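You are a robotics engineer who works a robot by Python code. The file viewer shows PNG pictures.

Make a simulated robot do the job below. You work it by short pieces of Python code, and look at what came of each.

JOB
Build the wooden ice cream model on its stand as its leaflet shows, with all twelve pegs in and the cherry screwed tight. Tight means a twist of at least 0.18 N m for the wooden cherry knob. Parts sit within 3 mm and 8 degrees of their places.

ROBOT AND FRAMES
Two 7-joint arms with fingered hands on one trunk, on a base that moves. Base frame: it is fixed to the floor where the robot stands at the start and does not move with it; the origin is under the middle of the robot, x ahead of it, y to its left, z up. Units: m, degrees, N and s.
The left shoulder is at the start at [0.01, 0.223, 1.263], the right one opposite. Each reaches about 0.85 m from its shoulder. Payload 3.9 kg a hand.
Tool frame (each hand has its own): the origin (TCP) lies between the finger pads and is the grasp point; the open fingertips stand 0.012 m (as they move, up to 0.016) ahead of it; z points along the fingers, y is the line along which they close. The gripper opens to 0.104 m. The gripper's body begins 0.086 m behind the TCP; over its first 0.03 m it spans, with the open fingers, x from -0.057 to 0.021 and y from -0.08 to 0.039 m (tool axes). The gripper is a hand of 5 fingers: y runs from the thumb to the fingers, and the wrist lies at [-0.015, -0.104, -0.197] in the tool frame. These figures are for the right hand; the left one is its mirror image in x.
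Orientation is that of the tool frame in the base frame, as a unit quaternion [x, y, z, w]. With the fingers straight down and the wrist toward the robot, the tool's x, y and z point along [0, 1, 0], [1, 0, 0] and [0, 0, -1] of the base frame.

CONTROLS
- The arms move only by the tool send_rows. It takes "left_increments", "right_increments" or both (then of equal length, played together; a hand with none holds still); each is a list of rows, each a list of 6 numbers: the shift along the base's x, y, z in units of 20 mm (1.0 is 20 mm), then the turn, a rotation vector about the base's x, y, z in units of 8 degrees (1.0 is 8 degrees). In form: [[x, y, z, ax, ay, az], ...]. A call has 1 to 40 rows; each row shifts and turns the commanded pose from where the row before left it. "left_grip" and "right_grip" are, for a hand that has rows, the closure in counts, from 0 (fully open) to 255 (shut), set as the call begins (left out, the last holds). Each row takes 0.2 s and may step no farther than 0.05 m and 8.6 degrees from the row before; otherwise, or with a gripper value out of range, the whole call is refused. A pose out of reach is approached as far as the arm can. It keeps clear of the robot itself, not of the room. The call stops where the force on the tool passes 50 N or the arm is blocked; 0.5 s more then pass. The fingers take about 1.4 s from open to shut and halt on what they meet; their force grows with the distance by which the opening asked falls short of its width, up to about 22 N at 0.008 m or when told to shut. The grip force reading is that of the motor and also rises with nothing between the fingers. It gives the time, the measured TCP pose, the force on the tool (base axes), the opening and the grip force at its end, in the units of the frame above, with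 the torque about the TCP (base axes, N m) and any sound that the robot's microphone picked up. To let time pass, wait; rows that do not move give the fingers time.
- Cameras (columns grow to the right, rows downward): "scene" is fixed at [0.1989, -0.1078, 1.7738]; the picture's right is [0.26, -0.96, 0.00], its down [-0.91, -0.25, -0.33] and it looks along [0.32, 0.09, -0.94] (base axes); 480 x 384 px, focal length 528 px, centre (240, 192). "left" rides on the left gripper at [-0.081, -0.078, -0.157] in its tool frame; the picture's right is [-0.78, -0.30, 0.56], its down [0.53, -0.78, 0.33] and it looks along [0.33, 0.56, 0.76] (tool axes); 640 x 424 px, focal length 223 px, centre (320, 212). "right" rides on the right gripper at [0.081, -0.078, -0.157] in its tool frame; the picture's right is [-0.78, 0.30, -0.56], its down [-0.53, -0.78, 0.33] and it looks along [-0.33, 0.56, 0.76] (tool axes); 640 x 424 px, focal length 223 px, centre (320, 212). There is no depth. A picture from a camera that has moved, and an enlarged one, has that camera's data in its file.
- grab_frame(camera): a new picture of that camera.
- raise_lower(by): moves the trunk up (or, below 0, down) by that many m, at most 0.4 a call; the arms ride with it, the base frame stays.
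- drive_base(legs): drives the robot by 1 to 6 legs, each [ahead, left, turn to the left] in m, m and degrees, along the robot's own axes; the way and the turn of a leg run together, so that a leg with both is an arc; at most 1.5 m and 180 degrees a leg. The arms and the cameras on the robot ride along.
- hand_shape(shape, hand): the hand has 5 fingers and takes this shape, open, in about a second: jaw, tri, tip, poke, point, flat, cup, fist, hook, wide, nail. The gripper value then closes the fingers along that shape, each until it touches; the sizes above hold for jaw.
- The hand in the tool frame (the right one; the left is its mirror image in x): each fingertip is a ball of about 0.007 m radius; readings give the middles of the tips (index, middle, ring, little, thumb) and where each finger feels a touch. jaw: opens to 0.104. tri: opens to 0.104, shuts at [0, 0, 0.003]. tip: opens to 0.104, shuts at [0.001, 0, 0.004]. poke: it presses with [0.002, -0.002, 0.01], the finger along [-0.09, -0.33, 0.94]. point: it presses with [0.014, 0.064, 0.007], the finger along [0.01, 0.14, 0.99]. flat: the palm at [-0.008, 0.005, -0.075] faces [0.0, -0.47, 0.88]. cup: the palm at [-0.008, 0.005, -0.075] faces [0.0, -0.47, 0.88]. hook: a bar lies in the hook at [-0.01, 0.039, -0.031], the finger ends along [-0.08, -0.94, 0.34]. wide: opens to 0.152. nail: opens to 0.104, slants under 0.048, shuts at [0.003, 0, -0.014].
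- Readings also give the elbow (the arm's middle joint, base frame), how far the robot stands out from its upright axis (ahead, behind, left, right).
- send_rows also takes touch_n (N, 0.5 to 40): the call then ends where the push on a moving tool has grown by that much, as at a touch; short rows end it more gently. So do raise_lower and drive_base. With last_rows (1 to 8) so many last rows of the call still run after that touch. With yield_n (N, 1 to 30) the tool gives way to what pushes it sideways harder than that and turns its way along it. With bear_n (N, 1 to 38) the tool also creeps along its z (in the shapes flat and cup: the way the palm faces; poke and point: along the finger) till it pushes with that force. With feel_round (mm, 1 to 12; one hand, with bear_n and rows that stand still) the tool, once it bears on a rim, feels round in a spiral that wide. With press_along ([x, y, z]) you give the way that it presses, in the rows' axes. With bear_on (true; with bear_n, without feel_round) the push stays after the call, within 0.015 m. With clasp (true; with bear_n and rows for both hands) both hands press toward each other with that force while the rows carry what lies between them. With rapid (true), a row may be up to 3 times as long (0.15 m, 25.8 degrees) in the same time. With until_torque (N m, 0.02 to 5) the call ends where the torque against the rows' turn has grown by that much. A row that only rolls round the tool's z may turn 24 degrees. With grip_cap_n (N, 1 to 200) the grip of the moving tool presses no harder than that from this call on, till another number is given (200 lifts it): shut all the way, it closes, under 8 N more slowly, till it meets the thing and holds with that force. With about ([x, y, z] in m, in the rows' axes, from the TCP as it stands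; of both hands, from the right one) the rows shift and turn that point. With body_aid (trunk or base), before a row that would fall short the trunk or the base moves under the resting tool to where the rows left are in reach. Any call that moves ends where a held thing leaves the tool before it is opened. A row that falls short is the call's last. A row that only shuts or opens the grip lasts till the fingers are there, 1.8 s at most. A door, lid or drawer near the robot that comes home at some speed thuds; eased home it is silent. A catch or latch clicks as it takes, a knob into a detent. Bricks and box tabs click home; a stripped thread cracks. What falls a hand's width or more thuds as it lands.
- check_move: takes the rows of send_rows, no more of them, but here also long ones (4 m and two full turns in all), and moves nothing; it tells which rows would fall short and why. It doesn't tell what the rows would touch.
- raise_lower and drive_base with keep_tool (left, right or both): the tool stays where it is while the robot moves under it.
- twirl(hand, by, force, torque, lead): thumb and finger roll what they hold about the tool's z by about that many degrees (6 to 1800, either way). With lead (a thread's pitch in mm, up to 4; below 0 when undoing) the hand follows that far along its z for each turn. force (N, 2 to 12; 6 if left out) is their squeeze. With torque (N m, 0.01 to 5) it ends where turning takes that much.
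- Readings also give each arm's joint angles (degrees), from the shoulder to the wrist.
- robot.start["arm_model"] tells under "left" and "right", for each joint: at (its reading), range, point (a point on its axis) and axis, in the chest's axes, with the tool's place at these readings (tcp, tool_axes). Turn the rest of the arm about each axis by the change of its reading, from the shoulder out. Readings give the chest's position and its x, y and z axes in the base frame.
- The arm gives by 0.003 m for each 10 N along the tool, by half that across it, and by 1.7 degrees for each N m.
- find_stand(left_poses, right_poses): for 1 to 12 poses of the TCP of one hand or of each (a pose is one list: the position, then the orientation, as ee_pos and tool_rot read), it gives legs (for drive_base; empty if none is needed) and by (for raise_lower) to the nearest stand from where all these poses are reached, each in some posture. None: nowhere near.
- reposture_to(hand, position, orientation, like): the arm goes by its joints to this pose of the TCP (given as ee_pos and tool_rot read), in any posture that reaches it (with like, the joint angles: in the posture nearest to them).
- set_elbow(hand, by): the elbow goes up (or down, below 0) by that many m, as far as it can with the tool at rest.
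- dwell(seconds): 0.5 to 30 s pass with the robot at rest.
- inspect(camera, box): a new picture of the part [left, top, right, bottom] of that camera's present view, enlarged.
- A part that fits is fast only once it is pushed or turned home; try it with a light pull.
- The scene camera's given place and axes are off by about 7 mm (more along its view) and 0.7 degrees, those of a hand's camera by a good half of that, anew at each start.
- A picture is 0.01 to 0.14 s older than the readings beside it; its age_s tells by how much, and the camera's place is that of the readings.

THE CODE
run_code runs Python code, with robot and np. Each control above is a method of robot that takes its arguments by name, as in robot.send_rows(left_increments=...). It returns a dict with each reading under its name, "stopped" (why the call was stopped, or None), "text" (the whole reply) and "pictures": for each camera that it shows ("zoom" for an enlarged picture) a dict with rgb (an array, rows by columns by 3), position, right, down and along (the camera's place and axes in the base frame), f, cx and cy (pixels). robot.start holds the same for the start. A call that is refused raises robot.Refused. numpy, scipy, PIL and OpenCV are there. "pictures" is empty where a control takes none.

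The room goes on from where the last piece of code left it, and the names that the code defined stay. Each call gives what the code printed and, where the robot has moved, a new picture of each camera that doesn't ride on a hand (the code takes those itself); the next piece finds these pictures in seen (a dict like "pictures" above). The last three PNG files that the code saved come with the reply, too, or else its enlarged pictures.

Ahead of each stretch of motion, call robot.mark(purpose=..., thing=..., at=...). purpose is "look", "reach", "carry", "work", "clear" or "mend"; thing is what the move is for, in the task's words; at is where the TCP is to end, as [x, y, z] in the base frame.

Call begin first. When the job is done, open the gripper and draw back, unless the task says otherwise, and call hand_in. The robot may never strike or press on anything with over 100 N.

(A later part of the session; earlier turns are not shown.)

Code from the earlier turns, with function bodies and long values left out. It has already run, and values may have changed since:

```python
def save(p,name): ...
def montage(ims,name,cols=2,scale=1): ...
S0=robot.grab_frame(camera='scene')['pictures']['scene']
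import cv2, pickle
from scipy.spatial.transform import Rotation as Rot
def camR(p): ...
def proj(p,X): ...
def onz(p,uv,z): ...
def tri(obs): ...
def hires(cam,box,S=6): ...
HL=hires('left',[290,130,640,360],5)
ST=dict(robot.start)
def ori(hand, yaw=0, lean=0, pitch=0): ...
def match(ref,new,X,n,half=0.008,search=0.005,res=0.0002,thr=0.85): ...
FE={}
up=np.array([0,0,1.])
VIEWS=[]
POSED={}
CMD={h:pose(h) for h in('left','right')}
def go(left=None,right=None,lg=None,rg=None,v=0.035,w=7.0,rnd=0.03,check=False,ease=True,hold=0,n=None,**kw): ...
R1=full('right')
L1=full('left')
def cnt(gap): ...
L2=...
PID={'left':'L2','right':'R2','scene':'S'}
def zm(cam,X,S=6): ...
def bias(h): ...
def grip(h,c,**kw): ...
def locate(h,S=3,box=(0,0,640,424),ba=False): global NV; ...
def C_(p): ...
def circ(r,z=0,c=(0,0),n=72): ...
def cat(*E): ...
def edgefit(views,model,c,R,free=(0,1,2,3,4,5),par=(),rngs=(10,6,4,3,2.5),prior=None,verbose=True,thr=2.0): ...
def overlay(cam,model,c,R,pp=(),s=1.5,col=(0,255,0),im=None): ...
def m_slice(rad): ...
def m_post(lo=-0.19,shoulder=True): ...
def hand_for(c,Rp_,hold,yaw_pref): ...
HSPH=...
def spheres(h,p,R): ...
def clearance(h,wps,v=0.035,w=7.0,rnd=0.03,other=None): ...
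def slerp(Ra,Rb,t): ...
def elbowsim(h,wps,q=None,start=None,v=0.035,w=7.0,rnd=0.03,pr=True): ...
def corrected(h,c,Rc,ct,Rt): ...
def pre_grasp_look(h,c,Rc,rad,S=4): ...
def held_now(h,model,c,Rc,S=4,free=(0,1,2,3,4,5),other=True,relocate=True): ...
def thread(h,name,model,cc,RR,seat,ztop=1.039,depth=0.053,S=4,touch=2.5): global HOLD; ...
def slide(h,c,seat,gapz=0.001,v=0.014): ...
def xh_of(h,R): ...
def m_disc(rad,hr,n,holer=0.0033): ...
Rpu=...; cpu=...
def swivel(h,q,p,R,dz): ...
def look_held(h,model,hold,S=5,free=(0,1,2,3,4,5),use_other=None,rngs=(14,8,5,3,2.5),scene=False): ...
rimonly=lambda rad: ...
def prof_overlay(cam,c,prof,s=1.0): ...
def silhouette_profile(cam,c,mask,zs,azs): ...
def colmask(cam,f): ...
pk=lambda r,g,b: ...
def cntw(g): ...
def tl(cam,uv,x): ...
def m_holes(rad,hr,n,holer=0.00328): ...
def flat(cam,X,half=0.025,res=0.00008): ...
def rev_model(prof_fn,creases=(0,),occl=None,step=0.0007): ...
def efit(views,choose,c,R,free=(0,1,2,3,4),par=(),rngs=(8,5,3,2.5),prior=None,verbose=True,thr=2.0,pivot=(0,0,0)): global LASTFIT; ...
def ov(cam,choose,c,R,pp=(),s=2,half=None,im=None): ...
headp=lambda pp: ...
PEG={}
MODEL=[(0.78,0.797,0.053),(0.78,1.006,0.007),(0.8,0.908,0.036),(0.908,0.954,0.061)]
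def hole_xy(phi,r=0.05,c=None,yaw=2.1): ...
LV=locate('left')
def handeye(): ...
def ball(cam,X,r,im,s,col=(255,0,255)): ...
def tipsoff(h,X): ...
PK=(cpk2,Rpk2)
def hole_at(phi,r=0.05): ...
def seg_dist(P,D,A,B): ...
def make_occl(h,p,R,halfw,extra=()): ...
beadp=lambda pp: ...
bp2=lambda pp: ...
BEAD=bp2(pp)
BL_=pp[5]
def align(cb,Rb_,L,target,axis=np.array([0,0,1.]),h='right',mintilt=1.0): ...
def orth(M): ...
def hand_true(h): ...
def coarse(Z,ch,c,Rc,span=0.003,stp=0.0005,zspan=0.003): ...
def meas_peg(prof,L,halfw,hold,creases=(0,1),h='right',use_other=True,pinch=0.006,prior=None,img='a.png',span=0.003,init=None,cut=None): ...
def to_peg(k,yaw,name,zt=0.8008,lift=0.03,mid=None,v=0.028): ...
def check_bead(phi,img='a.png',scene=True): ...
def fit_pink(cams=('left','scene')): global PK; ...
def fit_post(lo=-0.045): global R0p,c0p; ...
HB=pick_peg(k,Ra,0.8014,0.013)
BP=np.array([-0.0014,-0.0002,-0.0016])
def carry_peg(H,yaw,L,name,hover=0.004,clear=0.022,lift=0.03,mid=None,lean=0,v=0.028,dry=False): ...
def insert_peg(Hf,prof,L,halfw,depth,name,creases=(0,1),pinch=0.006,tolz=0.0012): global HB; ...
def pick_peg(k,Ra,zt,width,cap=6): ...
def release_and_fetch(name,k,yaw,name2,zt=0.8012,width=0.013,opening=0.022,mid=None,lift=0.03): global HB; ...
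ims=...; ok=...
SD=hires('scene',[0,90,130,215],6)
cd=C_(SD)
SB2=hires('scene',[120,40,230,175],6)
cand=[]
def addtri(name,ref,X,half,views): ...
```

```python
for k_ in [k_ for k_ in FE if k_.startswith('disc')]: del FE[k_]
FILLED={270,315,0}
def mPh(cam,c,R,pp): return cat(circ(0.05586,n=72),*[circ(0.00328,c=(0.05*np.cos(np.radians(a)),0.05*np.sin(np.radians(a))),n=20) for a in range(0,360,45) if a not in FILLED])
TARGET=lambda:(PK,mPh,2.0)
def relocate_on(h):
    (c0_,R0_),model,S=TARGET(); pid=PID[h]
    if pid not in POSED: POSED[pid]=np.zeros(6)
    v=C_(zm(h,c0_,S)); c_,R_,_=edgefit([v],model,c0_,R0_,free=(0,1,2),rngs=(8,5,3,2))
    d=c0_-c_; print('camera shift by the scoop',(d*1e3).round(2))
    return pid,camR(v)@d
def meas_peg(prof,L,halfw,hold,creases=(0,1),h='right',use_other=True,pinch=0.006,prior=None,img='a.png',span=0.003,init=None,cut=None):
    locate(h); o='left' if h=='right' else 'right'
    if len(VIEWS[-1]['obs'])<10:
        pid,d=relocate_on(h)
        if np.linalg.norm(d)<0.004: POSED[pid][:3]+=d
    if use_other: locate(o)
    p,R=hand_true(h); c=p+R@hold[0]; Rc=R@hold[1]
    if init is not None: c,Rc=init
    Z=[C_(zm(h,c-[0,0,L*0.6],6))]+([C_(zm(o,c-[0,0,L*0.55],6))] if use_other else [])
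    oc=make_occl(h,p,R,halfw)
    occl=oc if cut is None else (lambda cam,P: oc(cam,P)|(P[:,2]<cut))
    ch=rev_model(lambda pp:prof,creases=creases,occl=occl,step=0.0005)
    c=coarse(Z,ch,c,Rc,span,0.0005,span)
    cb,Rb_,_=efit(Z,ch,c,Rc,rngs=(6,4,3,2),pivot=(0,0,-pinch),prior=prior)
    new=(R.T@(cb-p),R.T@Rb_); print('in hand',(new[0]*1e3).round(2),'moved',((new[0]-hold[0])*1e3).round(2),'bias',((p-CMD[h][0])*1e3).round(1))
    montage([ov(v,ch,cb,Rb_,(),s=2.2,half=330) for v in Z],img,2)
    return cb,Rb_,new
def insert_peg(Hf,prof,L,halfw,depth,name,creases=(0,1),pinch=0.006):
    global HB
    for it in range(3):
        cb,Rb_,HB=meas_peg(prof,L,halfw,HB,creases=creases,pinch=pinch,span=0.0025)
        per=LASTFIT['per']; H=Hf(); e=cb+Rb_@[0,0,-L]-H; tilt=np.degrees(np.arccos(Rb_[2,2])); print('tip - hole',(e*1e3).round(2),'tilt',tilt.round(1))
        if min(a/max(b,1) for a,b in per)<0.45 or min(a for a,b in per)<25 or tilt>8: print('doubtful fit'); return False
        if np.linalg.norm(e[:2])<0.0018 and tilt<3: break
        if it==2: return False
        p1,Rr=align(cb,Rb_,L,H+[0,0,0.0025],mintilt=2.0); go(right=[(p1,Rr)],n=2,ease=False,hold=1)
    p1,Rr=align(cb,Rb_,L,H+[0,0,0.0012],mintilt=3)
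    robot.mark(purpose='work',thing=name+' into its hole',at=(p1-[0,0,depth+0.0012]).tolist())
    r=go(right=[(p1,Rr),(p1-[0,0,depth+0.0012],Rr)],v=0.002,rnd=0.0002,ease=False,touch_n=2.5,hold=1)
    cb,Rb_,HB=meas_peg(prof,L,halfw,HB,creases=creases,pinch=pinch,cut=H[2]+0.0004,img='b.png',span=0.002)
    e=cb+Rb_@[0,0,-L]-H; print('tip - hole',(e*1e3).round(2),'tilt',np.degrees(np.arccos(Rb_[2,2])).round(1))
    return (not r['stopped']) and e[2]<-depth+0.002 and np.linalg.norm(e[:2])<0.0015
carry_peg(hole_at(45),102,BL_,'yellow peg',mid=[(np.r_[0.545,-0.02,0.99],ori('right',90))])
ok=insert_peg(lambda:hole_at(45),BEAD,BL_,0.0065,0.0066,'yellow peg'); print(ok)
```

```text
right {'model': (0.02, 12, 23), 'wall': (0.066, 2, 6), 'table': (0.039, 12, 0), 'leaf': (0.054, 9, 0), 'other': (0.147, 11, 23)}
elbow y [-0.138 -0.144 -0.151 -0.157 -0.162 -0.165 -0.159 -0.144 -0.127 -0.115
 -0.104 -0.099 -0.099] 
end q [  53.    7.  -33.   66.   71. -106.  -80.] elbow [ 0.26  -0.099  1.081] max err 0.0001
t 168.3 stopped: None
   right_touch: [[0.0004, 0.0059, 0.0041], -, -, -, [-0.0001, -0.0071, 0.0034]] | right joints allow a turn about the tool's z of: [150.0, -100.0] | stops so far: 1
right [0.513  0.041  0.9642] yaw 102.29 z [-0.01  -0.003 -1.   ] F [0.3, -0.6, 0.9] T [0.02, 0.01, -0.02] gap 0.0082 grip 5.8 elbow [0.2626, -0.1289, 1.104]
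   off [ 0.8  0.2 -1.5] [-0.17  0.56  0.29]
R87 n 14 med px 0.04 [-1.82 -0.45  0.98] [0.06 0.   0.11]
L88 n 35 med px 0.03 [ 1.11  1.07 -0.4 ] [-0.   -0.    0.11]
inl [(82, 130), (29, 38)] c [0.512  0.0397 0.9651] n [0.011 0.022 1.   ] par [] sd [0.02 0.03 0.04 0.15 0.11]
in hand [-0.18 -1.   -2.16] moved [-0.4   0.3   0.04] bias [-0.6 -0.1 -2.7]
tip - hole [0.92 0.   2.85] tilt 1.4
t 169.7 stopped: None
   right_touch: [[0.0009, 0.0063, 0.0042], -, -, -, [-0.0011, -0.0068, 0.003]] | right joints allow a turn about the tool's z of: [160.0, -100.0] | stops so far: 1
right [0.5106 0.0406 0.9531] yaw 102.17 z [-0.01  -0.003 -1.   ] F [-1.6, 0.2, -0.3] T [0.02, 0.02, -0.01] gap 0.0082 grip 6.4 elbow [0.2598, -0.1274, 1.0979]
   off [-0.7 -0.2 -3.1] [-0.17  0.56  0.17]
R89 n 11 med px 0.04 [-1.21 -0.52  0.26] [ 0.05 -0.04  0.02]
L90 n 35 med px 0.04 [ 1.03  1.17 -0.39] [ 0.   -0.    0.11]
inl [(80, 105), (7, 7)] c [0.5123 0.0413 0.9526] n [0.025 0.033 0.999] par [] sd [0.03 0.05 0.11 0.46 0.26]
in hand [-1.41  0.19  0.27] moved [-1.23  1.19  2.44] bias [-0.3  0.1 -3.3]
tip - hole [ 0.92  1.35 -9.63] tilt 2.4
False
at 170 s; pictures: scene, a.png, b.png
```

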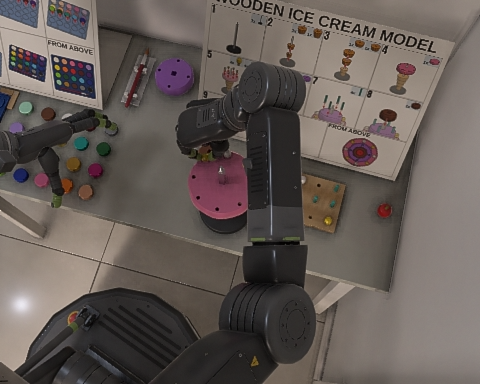

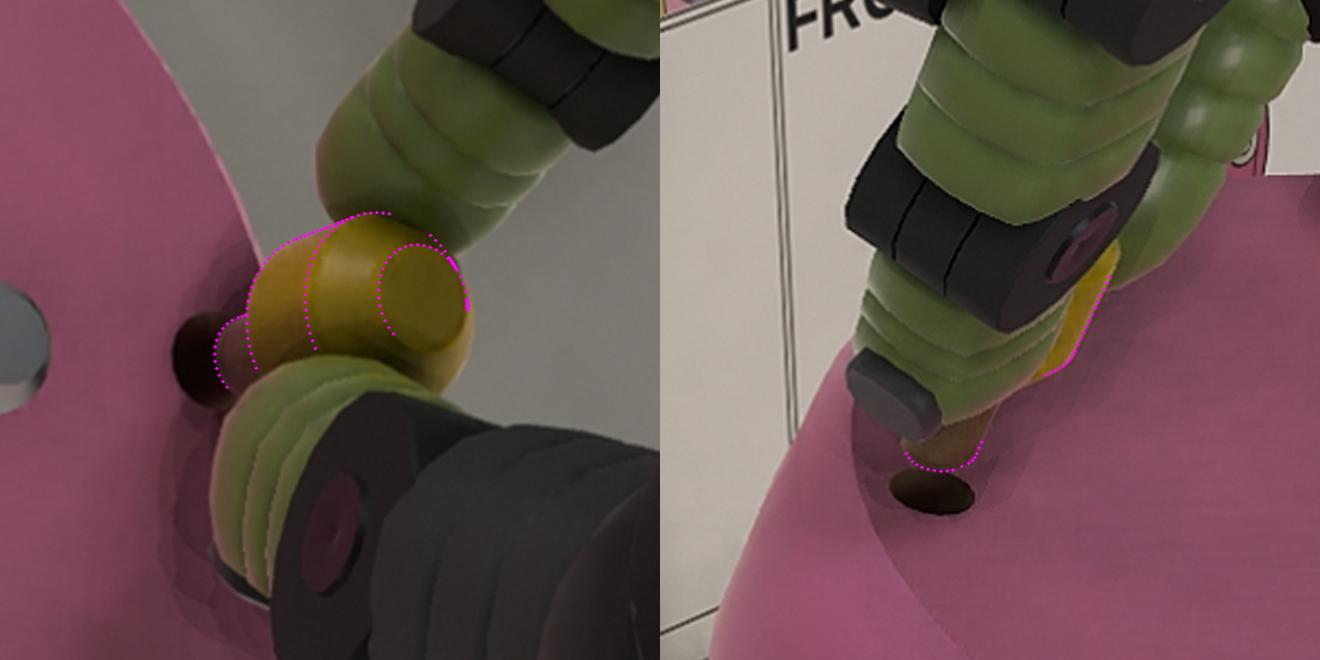

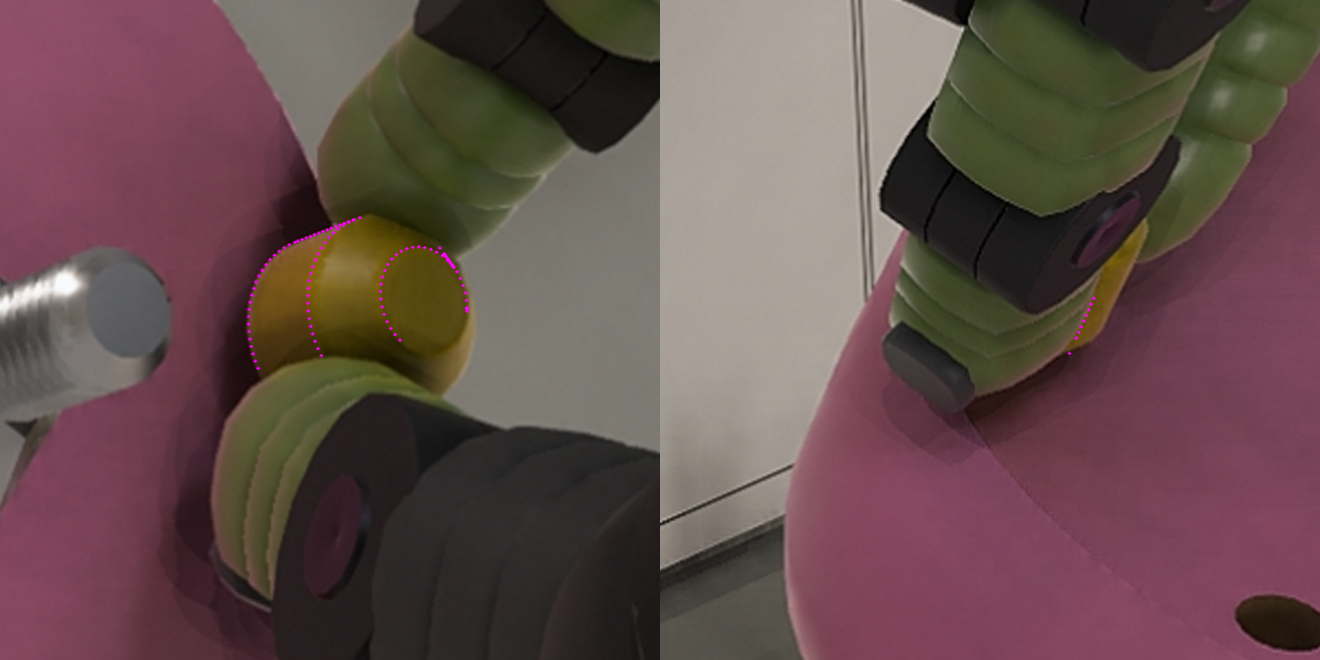

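```python
import inspect as _i
print(MODEL); print(BEAD,BL_,HB,BP)
p=robot.grab_frame(camera='scene')['pictures']['scene']
from PIL import Image
Image.fromarray(p['rgb']).resize((960,768)).save('a.png')
```

```text
[(0.78, 0.797, 0.053), (0.78, 1.006, 0.007), (0.8, 0.908, 0.036), (0.908, 0.954, 0.061)]
[(np.float64(0.003503762771513682), 0), (0.0065, np.float64(-0.0040518955119063435)), (0.0065, np.float64(-0.0112981376764339)), (np.float64(0.0044870148937132), np.float64(-0.013560422819677054)), (np.float64(0.0028876475020244803), np.float64(-0.013610422819677054)), (np.float64(0.0028876475020244803), np.float64(-0.0214654983233552)), (np.float64(0.0022876475020244804), np.float64(-0.0221654983233552))] 0.0221654983233552 (array([-0.00141034,  0.00019018,  0.00027159]), array([[-0.61647989,  0.78706912, -0.02178866],
       [ 0.78667176,  0.6168625 ,  0.02506394],
       [ 0.03316766, -0.00168911, -0.99944837]])) [-0.0014 -0.0002 -0.0016]
at 170 s; pictures: a.png
```

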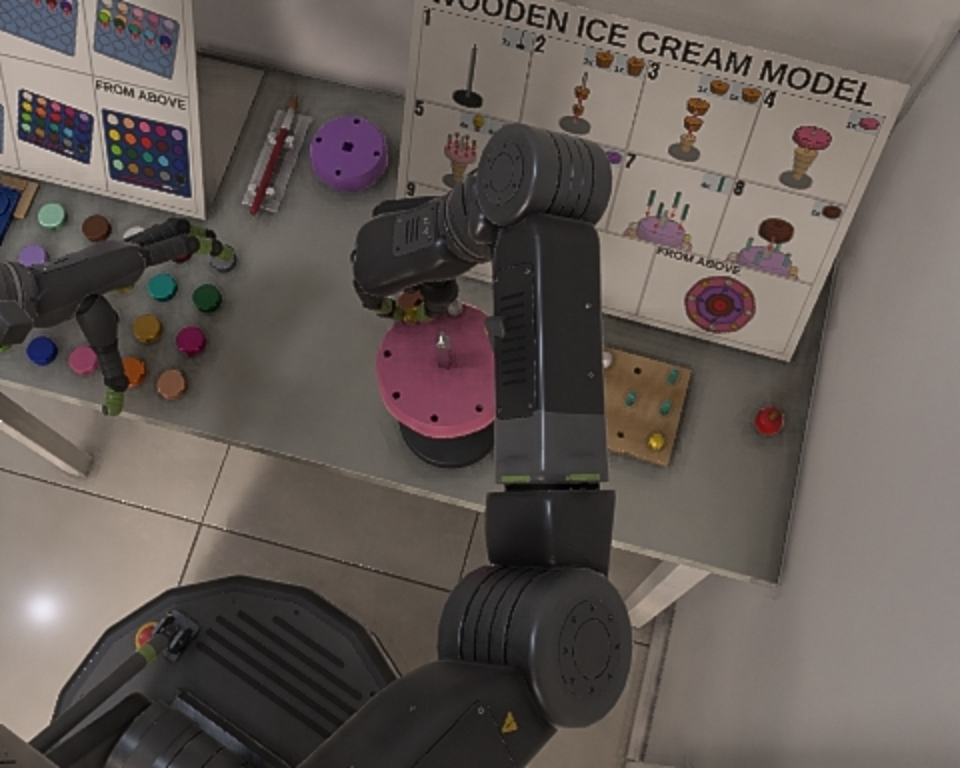

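```python
FILLED.add(45)
mid=[(np.r_[0.54,-0.02,0.993],ori('right',88))]
wps,a,Ra=to_peg((1,0),40,'x',0.8012,lift=0.036,mid=mid)
print([w[0].round(3) for w in wps])
print(ST['right_joint angles'],ST['right_elbow'])
```

```text
right {'model': (0.015, 12, 0), 'wall': (0.09, 2, 20), 'table': (0.057, 12, 30), 'leaf': (0.062, 9, 30), 'other': (0.146, 11, 0)}
elbow y [-0.129 -0.131 -0.142 -0.152 -0.162 -0.172 -0.181 -0.189 -0.196 -0.202
 -0.206 -0.2   -0.192 -0.183 -0.173 -0.165 -0.162] 
end q [ 38.  24. -37.  63.  66. -60. -48.] elbow [ 0.168 -0.162  1.036] max err 0.0
[array([0.511, 0.041, 0.992]), array([ 0.54 , -0.02 ,  0.993]), array([ 0.539, -0.11 ,  0.982]), array([ 0.539, -0.097,  0.856]), array([ 0.539, -0.097,  0.828])]
[56.8, 13.0, -46.2, 65.5, 82.3, -98.3, -78.8] [0.2598, -0.1274, 1.0979]
at 170 s; pictures: none, as the robot has not moved
```

```python
ok=release_and_fetch('yellow bead peg',(1,0),40,'white bead peg',mid=mid,lift=0.036)
print(ok)
locate('left'); V=fit_pink(); print(PK[0].round(4),Rot.from_matrix(PK[1]).as_euler('xyz',degrees=True).round(2))
ims=check_bead(45)
montage(ims+[ov(C_(zm('right',PEG[(1,0)],5)),lambda *a,**k:None,0,0,()) ] if False else ims,'a.png',2)
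```

```text
t 171.3 stopped: None
   left_mean force: [0.2, 0.03, 0.06] | right_mean force: [0.06, 0.01, 0.14] | right joints allow a turn about the tool's z of: [160.0, -100.0] | stops so far: 1
right [0.5106 0.0407 0.9533] yaw 102.29 z [-0.01  -0.003 -1.   ] F [-0.5, 0.0, -0.7] T [0.0, 0.0, 0.03] gap 0.0193 grip 0.0 elbow [0.2598, -0.1274, 1.0979]
[[-0.0001, 0.0171, 0.0045], [-0.0078, -0.0039, -0.0472], [-0.0254, -0.0067, -0.0557], [-0.0352, -0.0081, -0.0626], [0.0006, -0.0184, 0.003]]
right {'model': (0.015, 12, 0), 'wall': (0.09, 2, 20), 'table': (0.057, 12, 30), 'leaf': (0.062, 9, 30), 'other': (0.146, 11, 0)}
elbow y [-0.129 -0.131 -0.142 -0.152 -0.162 -0.172 -0.181 -0.189 -0.196 -0.202
 -0.206 -0.2   -0.192 -0.183 -0.173 -0.165 -0.162] 
end q [ 38.  24. -37.  63.  66. -60. -48.] elbow [ 0.168 -0.162  1.036] max err 0.0
t 175.5 stopped: None
   right joints allow a turn about the tool's z of: [170.0, -50.0] | stops so far: 1
right [ 0.5388 -0.0973  0.826 ] yaw 40.05 z [-0.012  0.003 -1.   ] F [0.7, 0.7, -0.4] T [0.02, 0.02, -0.01] gap 0.0194 grip 0.1 elbow [0.1686, -0.1733, 1.0409]
   off [-0.5 -0.7 -2.5] [0.19 0.67 0.05]
R91 n 28 med px 0.07 [-2.12 -0.43 -0.17] [-0.05 -0.02  0.04]
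t 176.8 stopped: None
   right joints allow a turn about the tool's z of: [160.0, -40.0] | stops so far: 1
right [ 0.5401 -0.0977  0.8066] yaw 40.05 z [-0.009  0.004 -1.   ] F [-0.7, 0.4, 0.3] T [0.0, 0.01, -0.01] gap 0.0194 grip 0.0 elbow [0.1697, -0.1638, 1.0358]
   off [ 0.2 -1.  -0.7] [0.24 0.52 0.05]
R92 n 24 med px 0.06 [-0.73  0.6   0.19] [0.   0.01 0.06]
tips mid - target: across -0.55 along 0.46 z 0.61 bias [-0.6 -0.5 -2. ]
t 178.0 stopped: None
   left_mean force: [-0.07, 0.15, 0.0] | right_mean force: [-0.11, 0.1, -0.03] | right_touch: [[0.001, 0.0049, 0.0038], -, -, -, [-0.0001, -0.0072, 0.0031]] | right joints allow a turn about the tool's z of: [160.0, -40.0] | stops so far: 1
right [ 0.54   -0.0978  0.8065] yaw 40.05 z [-0.012  0.003 -1.   ] F [0.8, -0.8, -0.4] T [0.02, 0.01, 0.01] gap 0.0093 grip 5.8 elbow [0.1704, -0.1638, 1.0368]
[[0.0006, 0.0102, 0.0039], [-0.0081, -0.0032, -0.0516], [-0.0245, -0.0062, -0.0613], [-0.0361, -0.0073, -0.0656], [-0.0004, -0.0133, 0.0031]]
True
L93 n 53 med px 0.04 [ 1.08  1.15 -0.34] [ 0.   -0.    0.11]
inl 262 / 304 c [4.794e-01 5.000e-04 9.399e-01] n [ 3.0e-04 -5.3e-03  1.0e+00] yaw 5.65 par [] sd [0.02 0.03 0.03 0.03 0.04 0.03]
[4.794e-01 5.000e-04 9.399e-01] [ 0.3  -0.01  5.65]
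inl [(143, 186), (175, 193)] c [0.5112 0.0392 0.9536] n [-0.01  -0.016  1.   ] par [] sd [0.03 0.04 0.02 0.22 0.18]
phi 45 top over hole [ 0.08  0.06 13.47] tilt 1.1
at 178 s; pictures: scene, a.png
```

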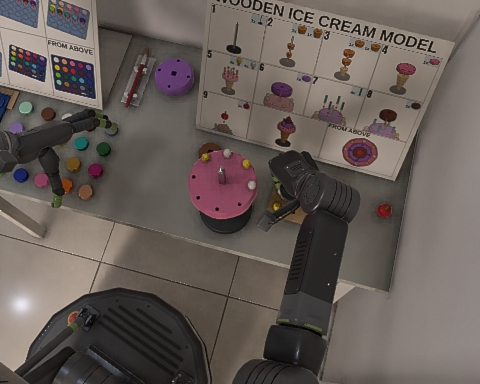

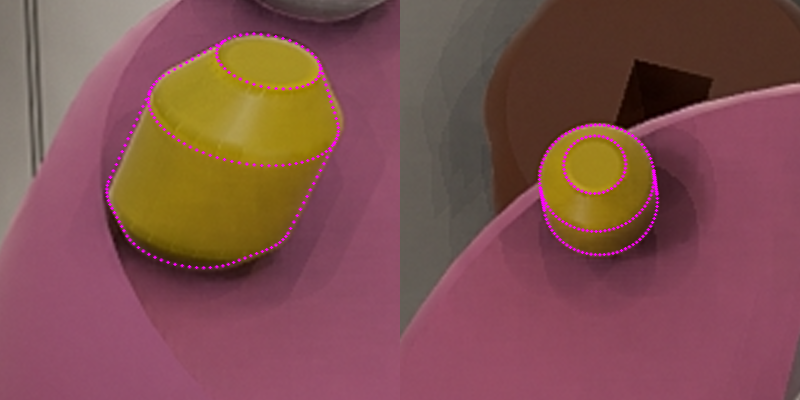

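```python
H=hole_at(180); print(H)
for yaw in (-15,-25,-35):
    print(yaw)
    wps=carry_peg(H,yaw,BL_,'x',dry=True)
    print([w[0].round(3) for w in wps])
print(HSPH.round(3))
```

```text
[ 0.42966546 -0.00446369  0.93990319]
-15
right {'model': (-0.001, 11, 21), 'wall': (0.102, 2, 1), 'table': (0.04, 12, 0), 'leaf': (0.053, 9, 0), 'other': (0.118, 0, 21)}
elbow y [-0.165 -0.174 -0.189 -0.201 -0.21  -0.217 -0.214 -0.203 -0.189 -0.17
 -0.163 -0.163] 
end q [ 30.  27. -42. 124.  16. -99.  47.] elbow [ 0.126 -0.163  1.013] max err 0.0001
[array([ 0.54 , -0.097,  0.837]), array([ 0.486, -0.105,  0.976]), array([ 0.432, -0.005,  0.988]), array([ 0.432, -0.005,  0.966])]
-25
right {'model': (0.006, 11, 22), 'wall': (0.102, 2, 1), 'table': (0.04, 12, 0), 'leaf': (0.053, 9, 0), 'other': (0.111, 0, 23)}
elbow y [-0.165 -0.174 -0.188 -0.199 -0.207 -0.213 -0.213 -0.203 -0.19  -0.174
 -0.154 -0.147 -0.147] 
end q [  30.   23.  -43.  124.   10. -106.   54.] elbow [ 0.136 -0.147  1.007] max err 0.0001
[array([ 0.54 , -0.097,  0.837]), array([ 0.486, -0.105,  0.976]), array([ 0.432, -0.005,  0.988]), array([ 0.432, -0.005,  0.966])]
-35
right {'model': (0.008, 0, 0), 'wall': (0.102, 2, 1), 'table': (0.04, 12, 0), 'leaf': (0.053, 9, 0), 'other': (0.109, 0, 26)}
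elbow y [-0.165 -0.173 -0.185 -0.194 -0.201 -0.206 -0.21  -0.208 -0.198 -0.186
 -0.171 -0.154 -0.136 -0.13  -0.13 ] 
end q [  31.   20.  -44.  122.    3. -112.   61.] elbow [ 0.147 -0.13   1.002] max err 0.0001
[array([ 0.54 , -0.097,  0.837]), array([ 0.486, -0.105,  0.976]), array([ 0.432, -0.006,  0.988]), array([ 0.432, -0.006,  0.966])]
[[ 0.081 -0.078 -0.157  0.033]
 [ 0.04  -0.082 -0.16   0.018]
 [-0.015 -0.104 -0.197  0.065]
 [-0.015 -0.065 -0.15   0.048]
 [-0.005 -0.03  -0.105  0.03 ]
 [-0.03  -0.03  -0.105  0.03 ]
 [ 0.     0.015 -0.085  0.022]
 [-0.035  0.015 -0.085  0.024]
 [ 0.    -0.045 -0.07   0.024]
 [-0.04   0.02  -0.045  0.016]
 [-0.018  0.02  -0.035  0.014]
 [ 0.     0.04  -0.03   0.012]
 [ 0.    -0.035 -0.02   0.012]]
at 178 s; pictures: none, as the robot has not moved
```

```python
print([j['range'] for j in robot.start['arm_model']['right']['joints']] if 'joints' in robot.start['arm_model']['right'] else robot.start['arm_model']['right'].keys())
r=carry_peg(H,-28,BL_,'white bead peg')
ok=(not r['stopped']) and insert_peg(lambda:hole_at(180),BEAD,BL_,0.0065,0.0066,'white bead peg')
print(ok)
```

```text
dict_keys(['at', 'range', 'point', 'axis', 'slides', 'tcp', 'tool_axes'])
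right {'model': (0.008, 0, 0), 'wall': (0.102, 2, 1), 'table': (0.04, 12, 0), 'leaf': (0.053, 9, 0), 'other': (0.109, 0, 24)}
elbow y [-0.165 -0.173 -0.186 -0.196 -0.204 -0.21  -0.213 -0.207 -0.196 -0.183
 -0.166 -0.148 -0.142 -0.142] 
end q [  30.   22.  -43.  123.    8. -108.   56.] elbow [ 0.14  -0.142  1.006] max err 0.0001
t 181.4 stopped: None
   right_touch: [[0.0009, 0.0061, 0.0039], -, -, -, [0.001, -0.0069, 0.0036]] | right joints allow a turn about the tool's z of: [10.0, -250.0] | stops so far: 1
right [ 0.4313 -0.0047  0.9652] yaw -27.74 z [-0.001  0.009 -1.   ] F [-0.1, 0.0, 0.4] T [0.01, 0.02, -0.03] gap 0.0085 grip 6.0 elbow [0.1354, -0.1392, 0.9997]
   off [-0.6  0.7 -0.9] [0.51 0.04 0.26]
R94 n 68 med px 0.05 [-0.12  0.87  1.11] [ 0.01 -0.05  0.09]
L95 n 54 med px 0.04 [ 1.32 -1.08  0.67] [-0.06 -0.02  0.05]
inl [(99, 139), (143, 170)] c [ 0.4309 -0.0035  0.9657] n [ 0.087 -0.041  0.995] par [] sd [0.01 0.03 0.02 0.15 0.09]
in hand [ 1.35 -0.65 -1.94] moved [ 0.75  0.65 -0.38] bias [-1.1  0.4 -2.4]
tip - hole [-0.69  1.84  3.73] tilt 5.5
t 183.1 stopped: None
   right_touch: [[0.0012, 0.0054, 0.0041], -, -, -, [0.0017, -0.0069, 0.0026]] | right joints allow a turn about the tool's z of: [40.0, -260.0] | stops so far: 1
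right [ 0.4301 -0.0072  0.9624] yaw -27.71 z [ 0.087 -0.032 -0.996] F [-0.1, 0.7, 0.5] T [0.0, 0.01, -0.02] gap 0.0085 grip 5.6 elbow [0.1198, -0.149, 1.0]
   off [-0.5 -0.9 -2.7] [0.48 0.03 0.34]
R96 n 70 med px 0.04 [-0.01  2.03  0.57] [ 0.01 -0.05  0.11]
L97 n 54 med px 0.04 [ 1.2  -1.16  0.6 ] [-0.07 -0.02  0.04]
inl [(112, 140), (150, 174)] c [ 0.4296 -0.0056  0.9637] n [-0.002  0.003  1.   ] par [] sd [0.01 0.02 0.02 0.12 0.09]
in hand [ 1.44 -0.73 -2.09] moved [ 0.09 -0.08 -0.15] bias [-0.9 -0.9 -3.5]
tip - hole [ 0.01 -1.19  1.62] tilt 0.2
t 184.5 stopped: None
   right_touch: [[0.0009, 0.0049, 0.0037], -, -, -, [0.0012, -0.0076, 0.0036]] | right joints allow a turn about the tool's z of: [20.0, -260.0] | stops so far: 1
right [ 0.4303 -0.0059  0.9535] yaw -27.82 z [ 0.088 -0.031 -0.996] F [-0.9, -0.4, 0.2] T [0.04, 0.0, 0.05] gap 0.0081 grip 5.5 elbow [0.1216, -0.1466, 0.9998]
   off [-0.3 -0.8 -3.4] [ 0.55 -0.07  0.25]
R98 n 69 med px 0.04 [0.13 2.22 0.13] [ 0.07 -0.    0.05]
L99 n 54 med px 0.04 [ 1.19 -1.18  0.61] [-0.07 -0.02  0.04]
inl [(93, 125), (123, 134)] c [ 0.4296 -0.0039  0.9557] n [-0.023  0.003  1.   ] par [] sd [0.02 0.03 0.02 0.16 0.17]
in hand [ 1.36 -1.04 -1.94] moved [-0.08 -0.31  0.15] bias [-0.6 -0.5 -3.1]
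tip - hole [ 0.4   0.48 -6.36] tilt 1.3
True
at 185 s; pictures: scene, a.png, b.png
```

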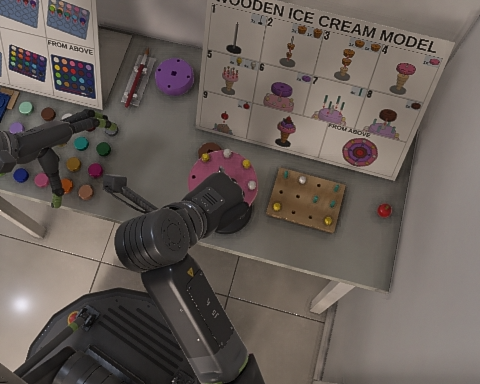

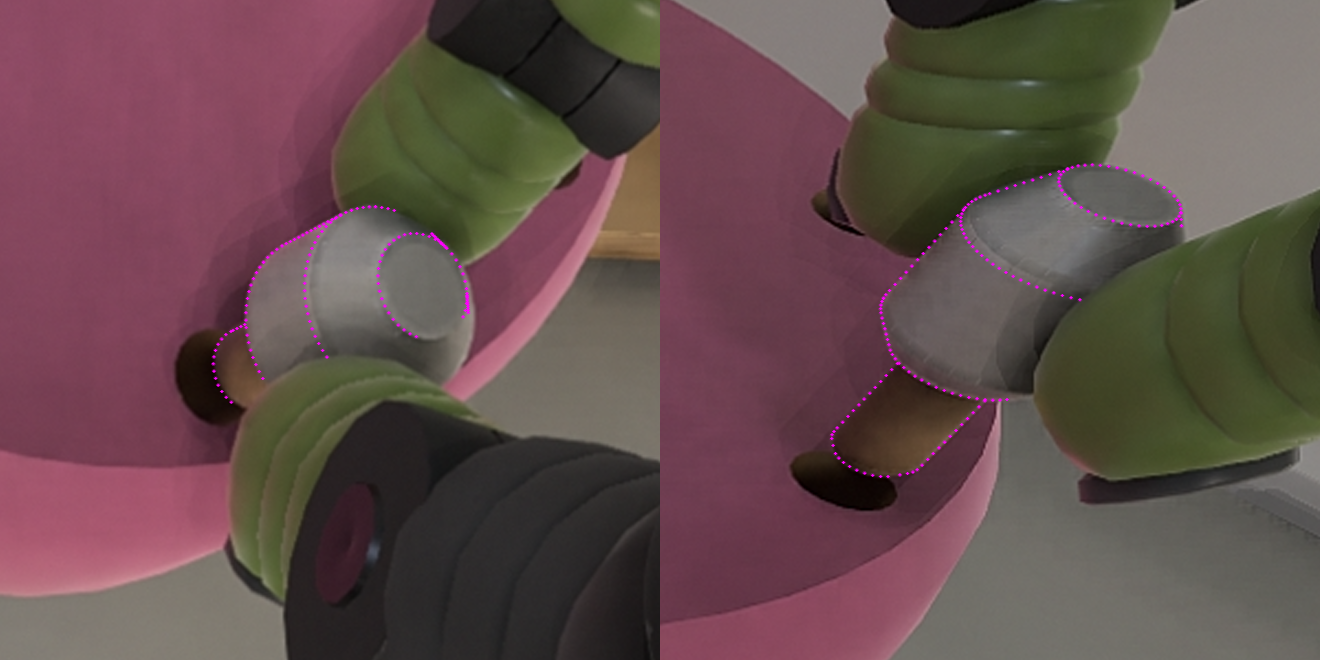

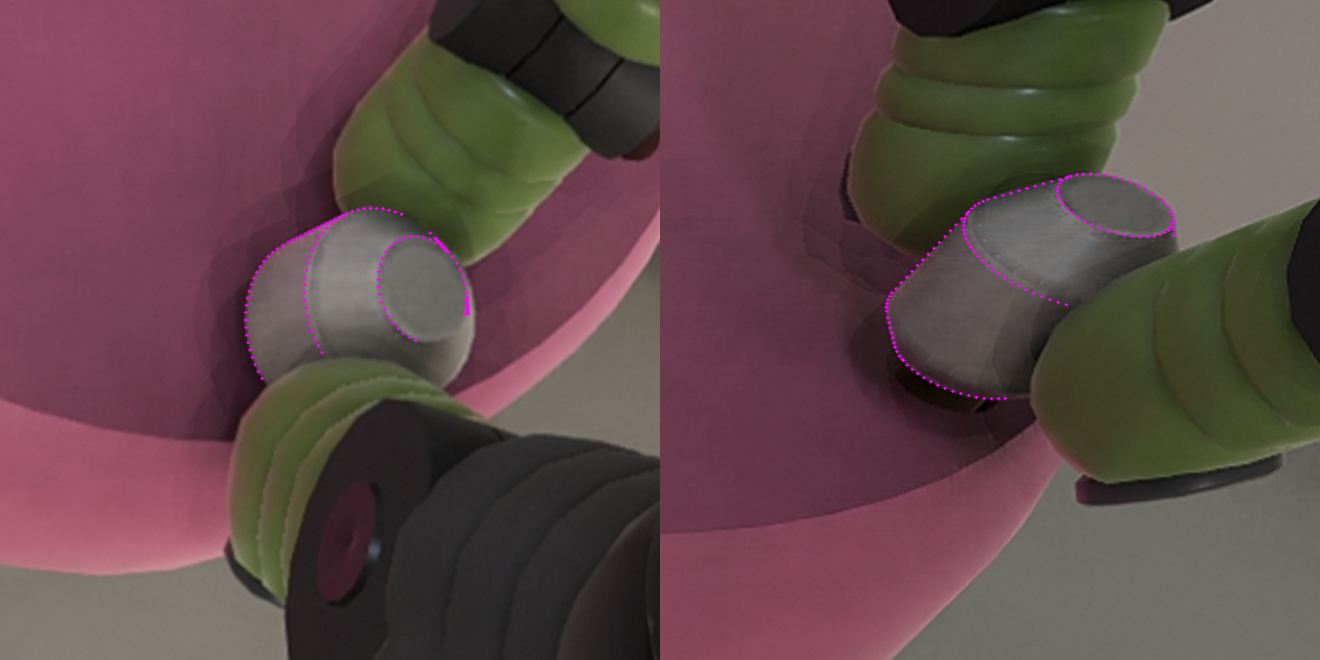

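```python
FILLED.add(180)
print(robot.start['arm_model']['right']['range'])
for yaw in (20,25):
    wps,a,Ra=to_peg((2,3),yaw,'x',0.8012,lift=0.034,mid=[(np.r_[0.435,-0.07,0.988],ori('right',-12))])
    print([w[0].round(3) for w in wps])
```

```text
[[-66.0, 170.0], [-23.0, 147.0], [-147.0, 147.0], [2.0, 144.0], [-164.0, 164.0], [-115.0, 115.0], [-172.0, 172.0]]
right {'model': (0.009, 11, 0), 'wall': (0.03, 2, 26), 'table': (0.057, 12, 26), 'leaf': (0.092, 11, 26), 'other': (0.1, 0, 0)}
elbow y [-0.143 -0.145 -0.169 -0.193 -0.211 -0.224 -0.234 -0.239 -0.241 -0.235
 -0.228 -0.219 -0.21  -0.202 -0.199] 
end q [ 32.  34. -31.  68.  63. -54. -34.] elbow [ 0.113 -0.199  1.039] max err 0.0001
[array([ 0.431, -0.005,  0.991]), array([ 0.435, -0.07 ,  0.988]), array([ 0.503, -0.198,  0.981]), array([ 0.503, -0.198,  0.856]), array([ 0.503, -0.198,  0.828])]
right {'model': (0.009, 11, 0), 'wall': (0.022, 2, 28), 'table': (0.057, 12, 28), 'leaf': (0.093, 11, 28), 'other': (0.1, 0, 0)}
elbow y [-0.143 -0.144 -0.168 -0.191 -0.209 -0.222 -0.231 -0.238 -0.241 -0.24
 -0.235 -0.227 -0.219 -0.21  -0.202 -0.199] 
end q [ 33.  33. -31.  66.  67. -56. -41.] elbow [ 0.119 -0.199  1.042] max err 0.0001
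[array([ 0.431, -0.005,  0.991]), array([ 0.435, -0.07 ,  0.988]), array([ 0.503, -0.198,  0.981]), array([ 0.503, -0.198,  0.856]), array([ 0.503, -0.198,  0.828])]
at 185 s; pictures: none, as the robot has not moved
```

```python
VIA=None
def to_peg(k,yaw,name,zt=0.8008,lift=0.03,mid=None,v=0.028):
    Ra=ori('right',yaw); b=np.array([-0.0008,-0.0005,-0.0018])
    a=np.r_[PEG[k][:2],zt]-Ra@np.array([0,0,0.0035])-b
    p0,R0c=CMD['right']; top=p0[2]+lift
    via=[(np.r_[a[0],min(a[1],-0.11),top-0.01],Ra)] if VIA is None else VIA
    wps=[(np.r_[p0[:2],top],R0c)]+(mid or [])+via+[(a+[0,0,0.05],Ra),(a+[0,0,0.022],Ra)]
    m=clearance('right',wps,rnd=0.012); q=elbowsim('right',wps+[(a,Ra)],rnd=0.012)
    global LASTQ; LASTQ=q
    return wps,a,Ra
mid=[(np.r_[0.435,-0.07,0.985],ori('right',-14))]
VIA=[(np.r_[0.475,-0.15,0.93],ori('right',10))]
wps,a,Ra=to_peg((2,3),23,'x',0.8012,lift=0.034,mid=mid)
ok=release_and_fetch('white bead peg',(2,3),23,'yellow bead peg',mid=mid,lift=0.034); VIA=None
print(ok)
locate('left'); V=fit_pink(); print(PK[0].round(4),Rot.from_matrix(PK[1]).as_euler('xyz',degrees=True).round(2))
ims=check_bead(180)
montage(ims,'a.png',2)
z=zm('right',PEG[(2,3)],4); Image.fromarray(z['rgb']).save('b.png')
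```

```text
right {'model': (0.009, 11, 0), 'wall': (0.025, 2, 19), 'table': (0.057, 12, 21), 'leaf': (0.093, 11, 21), 'other': (0.1, 0, 0)}
elbow y [-0.143 -0.144 -0.169 -0.193 -0.209 -0.22  -0.227 -0.231 -0.229 -0.224
 -0.216 -0.208 -0.205] 
end q [ 34.  35. -34.  67.  67. -53. -37.] elbow [ 0.116 -0.205  1.046] max err 0.0001
t 186.1 stopped: None
   left_mean force: [-0.1, 0.1, -0.19] | right_mean force: [0.13, -0.16, 0.04] | right joints allow a turn about the tool's z of: [20.0, -260.0] | stops so far: 1
right [ 0.4304 -0.006   0.9537] yaw -27.81 z [ 0.087 -0.032 -0.996] F [0.1, 0.0, -1.0] T [-0.01, 0.02, -0.01] gap 0.0215 grip 0.0 elbow [0.1216, -0.1466, 0.9998]
[[-0.0004, 0.0188, 0.0038], [-0.0098, -0.0038, -0.0488], [-0.0249, -0.0077, -0.0581], [-0.0364, -0.0084, -0.0645], [-0.0001, -0.0188, 0.0032]]
right {'model': (0.009, 11, 0), 'wall': (0.025, 2, 19), 'table': (0.057, 12, 21), 'leaf': (0.093, 11, 21), 'other': (0.1, 0, 0)}
elbow y [-0.143 -0.144 -0.169 -0.193 -0.209 -0.22  -0.227 -0.231 -0.229 -0.224
 -0.216 -0.208 -0.205] 
end q [ 34.  35. -34.  67.  67. -53. -37.] elbow [ 0.116 -0.205  1.046] max err 0.0001
t 190.1 stopped: None
   right joints allow a turn about the tool's z of: [160.0, -50.0] | stops so far: 1
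right [ 0.5033 -0.1987  0.827 ] yaw 23.1 z [-0.007 -0.    -1.   ] F [-0.6, -0.1, 0.0] T [0.0, 0.0, -0.01] gap 0.0215 grip 0.0 elbow [0.1131, -0.2156, 1.0465]
   off [ 0.5 -1.2 -1.5] [-0.    0.41  0.1 ]
R100 n 42 med px 0.05 [-2.16  1.17  1.03] [-0.01 -0.01 -0.05]
t 191.6 stopped: None
   right_touch: [[0.0037, 0.0211, 0.0129], -, -, -, -] | right joints allow a turn about the tool's z of: [160.0, -50.0] | stops so far: 1
right [ 0.5027 -0.1983  0.8061] yaw 23.16 z [-0.007 -0.    -1.   ] F [1.0, -0.4, 0.5] T [0.03, -0.05, -0.02] gap 0.0214 grip 0.0 elbow [0.1151, -0.2038, 1.0418]
   off [ 0.7 -1.3 -0.8] [-0.    0.41  0.16]
R101 n 32 med px 0.05 [-1.32  0.91  1.  ] [0.03 0.01 0.11]
tips mid - target: across 0.57 along 0.36 z -0.07 bias [ 0.1 -0.4 -2.2]
t 192.9 stopped: None
   left_mean force: [0.06, -0.04, -0.05] | right_mean force: [0.36, -0.01, 0.74] | right_touch: [[0.0015, 0.0061, 0.0037], -, -, -, [-0.0014, -0.007, 0.0023]] | right joints allow a turn about the tool's z of: [160.0, -50.0] | stops so far: 1
right [ 0.5019 -0.1978  0.804 ] yaw 23.1 z [-0.007 -0.    -1.   ] F [0.1, -0.3, 0.0] T [-0.01, -0.02, 0.02] gap 0.0112 grip 6.2 elbow [0.1151, -0.2038, 1.0418]
[[0.0025, 0.0099, 0.0044], [-0.0089, -0.0029, -0.0522], [-0.0255, -0.0073, -0.06], [-0.0361, -0.0077, -0.0658], [0.0002, -0.0125, 0.0013]]
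True
L102 n 53 med px 0.04 [0.76 0.18 1.17] [ 0.   -0.01  0.03]
inl 217 / 264 c [4.794e-01 5.000e-04 9.399e-01] n [ 4.0e-04 -4.7e-03  1.0e+00] yaw 5.52 par [] sd [0.02 0.03 0.03 0.03 0.05 0.04]
[4.794e-01 5.000e-04 9.399e-01] [ 0.27 -0.    5.52]
inl [(133, 185), (150, 193)] c [ 0.4299 -0.0046  0.9534] n [ 0.002 -0.013  1.   ] par [] sd [0.02 0.03 0.02 0.19 0.14]
phi 180 top over hole [ 0.3  -0.3  13.46] tilt 0.7
at 193 s; pictures: scene, a.png, b.png
```

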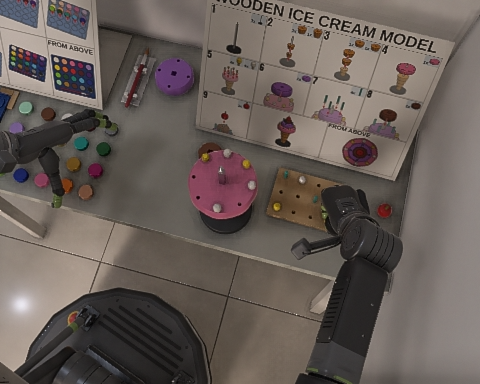

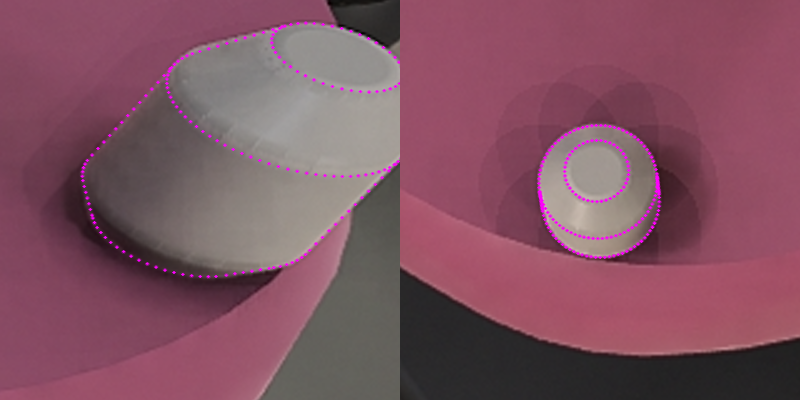

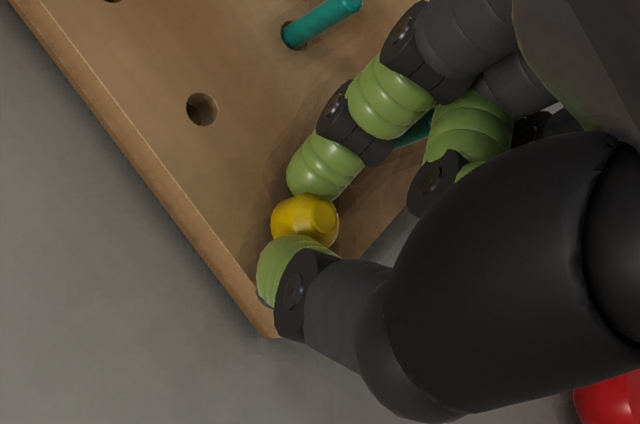

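```python
H=hole_at(225); print(H)
wps=carry_peg(H,8,BL_,'x',dry=True)
print([w[0].round(3) for w in wps])
m=clearance('right',wps,rnd=0.012)
if m>0.005:
    r=carry_peg(H,8,BL_,'yellow bead peg',clear=0.016)
    ok=(not r['stopped']) and insert_peg(lambda:hole_at(225),BEAD,BL_,0.0065,0.0066,'yellow bead peg')
    print(ok)
```

```text
[ 0.4476093  -0.03811491  0.93973891]
right {'model': (0.015, 11, 18), 'wall': (0.026, 2, 1), 'table': (0.039, 12, 0), 'leaf': (0.085, 11, 0), 'other': (0.179, 0, 18)}
elbow y [-0.209 -0.216 -0.222 -0.227 -0.23  -0.232 -0.232 -0.226 -0.216 -0.21
 -0.209] 
end q [ 33.  36. -38. 118.  38. -82.  24.] elbow [ 0.109 -0.209  1.044] max err 0.0
[array([ 0.502, -0.197,  0.837]), array([ 0.476, -0.105,  0.975]), array([ 0.45 , -0.037,  0.987]), array([ 0.45 , -0.037,  0.965])]
right {'model': (0.015, 11, 18), 'wall': (0.026, 2, 1), 'table': (0.039, 12, 0), 'leaf': (0.085, 11, 0), 'other': (0.179, 0, 18)}
right {'model': (0.015, 11, 18), 'wall': (0.026, 2, 1), 'table': (0.039, 12, 0), 'leaf': (0.084, 11, 0), 'other': (0.179, 0, 18)}
elbow y [-0.208 -0.215 -0.222 -0.226 -0.229 -0.231 -0.231 -0.225 -0.216 -0.21
 -0.209] 
end q [ 33.  36. -37. 118.  38. -82.  24.] elbow [ 0.109 -0.209  1.043] max err 0.0
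t 196.1 stopped: None
   right_touch: [[0.0005, 0.0056, 0.0043], -, -, -, [-0.0011, -0.0067, 0.0033]] | right joints allow a turn about the tool's z of: [50.0, -200.0] | stops so far: 1
right [ 0.4502 -0.0378  0.9644] yaw 7.95 z [-0.007  0.004 -1.   ] F [-0.1, -0.6, -0.1] T [0.01, 0.01, 0.01] gap 0.0098 grip 5.9 elbow [0.1101, -0.2074, 1.0422]
   off [-0.  -0.6 -1. ] [ 0.21  0.42 -0.05]
R103 n 52 med px 0.04 [-0.16  1.63  0.41] [-0.03 -0.08  0.06]
L104 n 54 med px 0.04 [0.75 0.21 1.11] [ 0.01 -0.01  0.03]
inl [(92, 117), (133, 175)] c [ 0.4495 -0.0379  0.9657] n [ 0.042 -0.013  0.999] par [] sd [0.02 0.02 0.02 0.15 0.1 ]
in hand [-1.06 -0.86 -2.58] moved [-0.5   0.44 -0.43] bias [-0.1  0.4 -2.3]
tip - hole [0.9  0.46 3.79] tilt 2.5
t 197.7 stopped: None
   right_touch: [[-0.0001, 0.006, 0.0042], -, -, -, [-0.0013, -0.0078, 0.0033]] | right joints allow a turn about the tool's z of: [60.0, -200.0] | stops so far: 1
right [ 0.4478 -0.0379  0.9535] yaw 8.03 z [-0.007  0.004 -1.   ] F [0.0, 0.0, 0.5] T [0.0, -0.02, 0.0] gap 0.0098 grip 6.1 elbow [0.1055, -0.2059, 1.0379]
   off [-1.5 -0.3 -1.5] [0.21 0.42 0.03]
R105 n 51 med px 0.04 [-1.12  1.32  0.19] [-0.12 -0.07  0.02]
L106 n 54 med px 0.04 [0.76 0.17 1.16] [ 0.01 -0.01  0.04]
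inl [(80, 102), (88, 135)] c [ 0.4478 -0.0387  0.9554] n [ 0.048 -0.046  0.998] par [] sd [0.02 0.02 0.02 0.19 0.23]
in hand [-1.26 -0.87 -2.49] moved [-0.2  -0.01  0.09] bias [-0.8  0.3 -2.1]
tip - hole [-0.82  0.45 -6.5 ] tilt 3.8
True
at 198 s; pictures: scene, a.png, b.png
```

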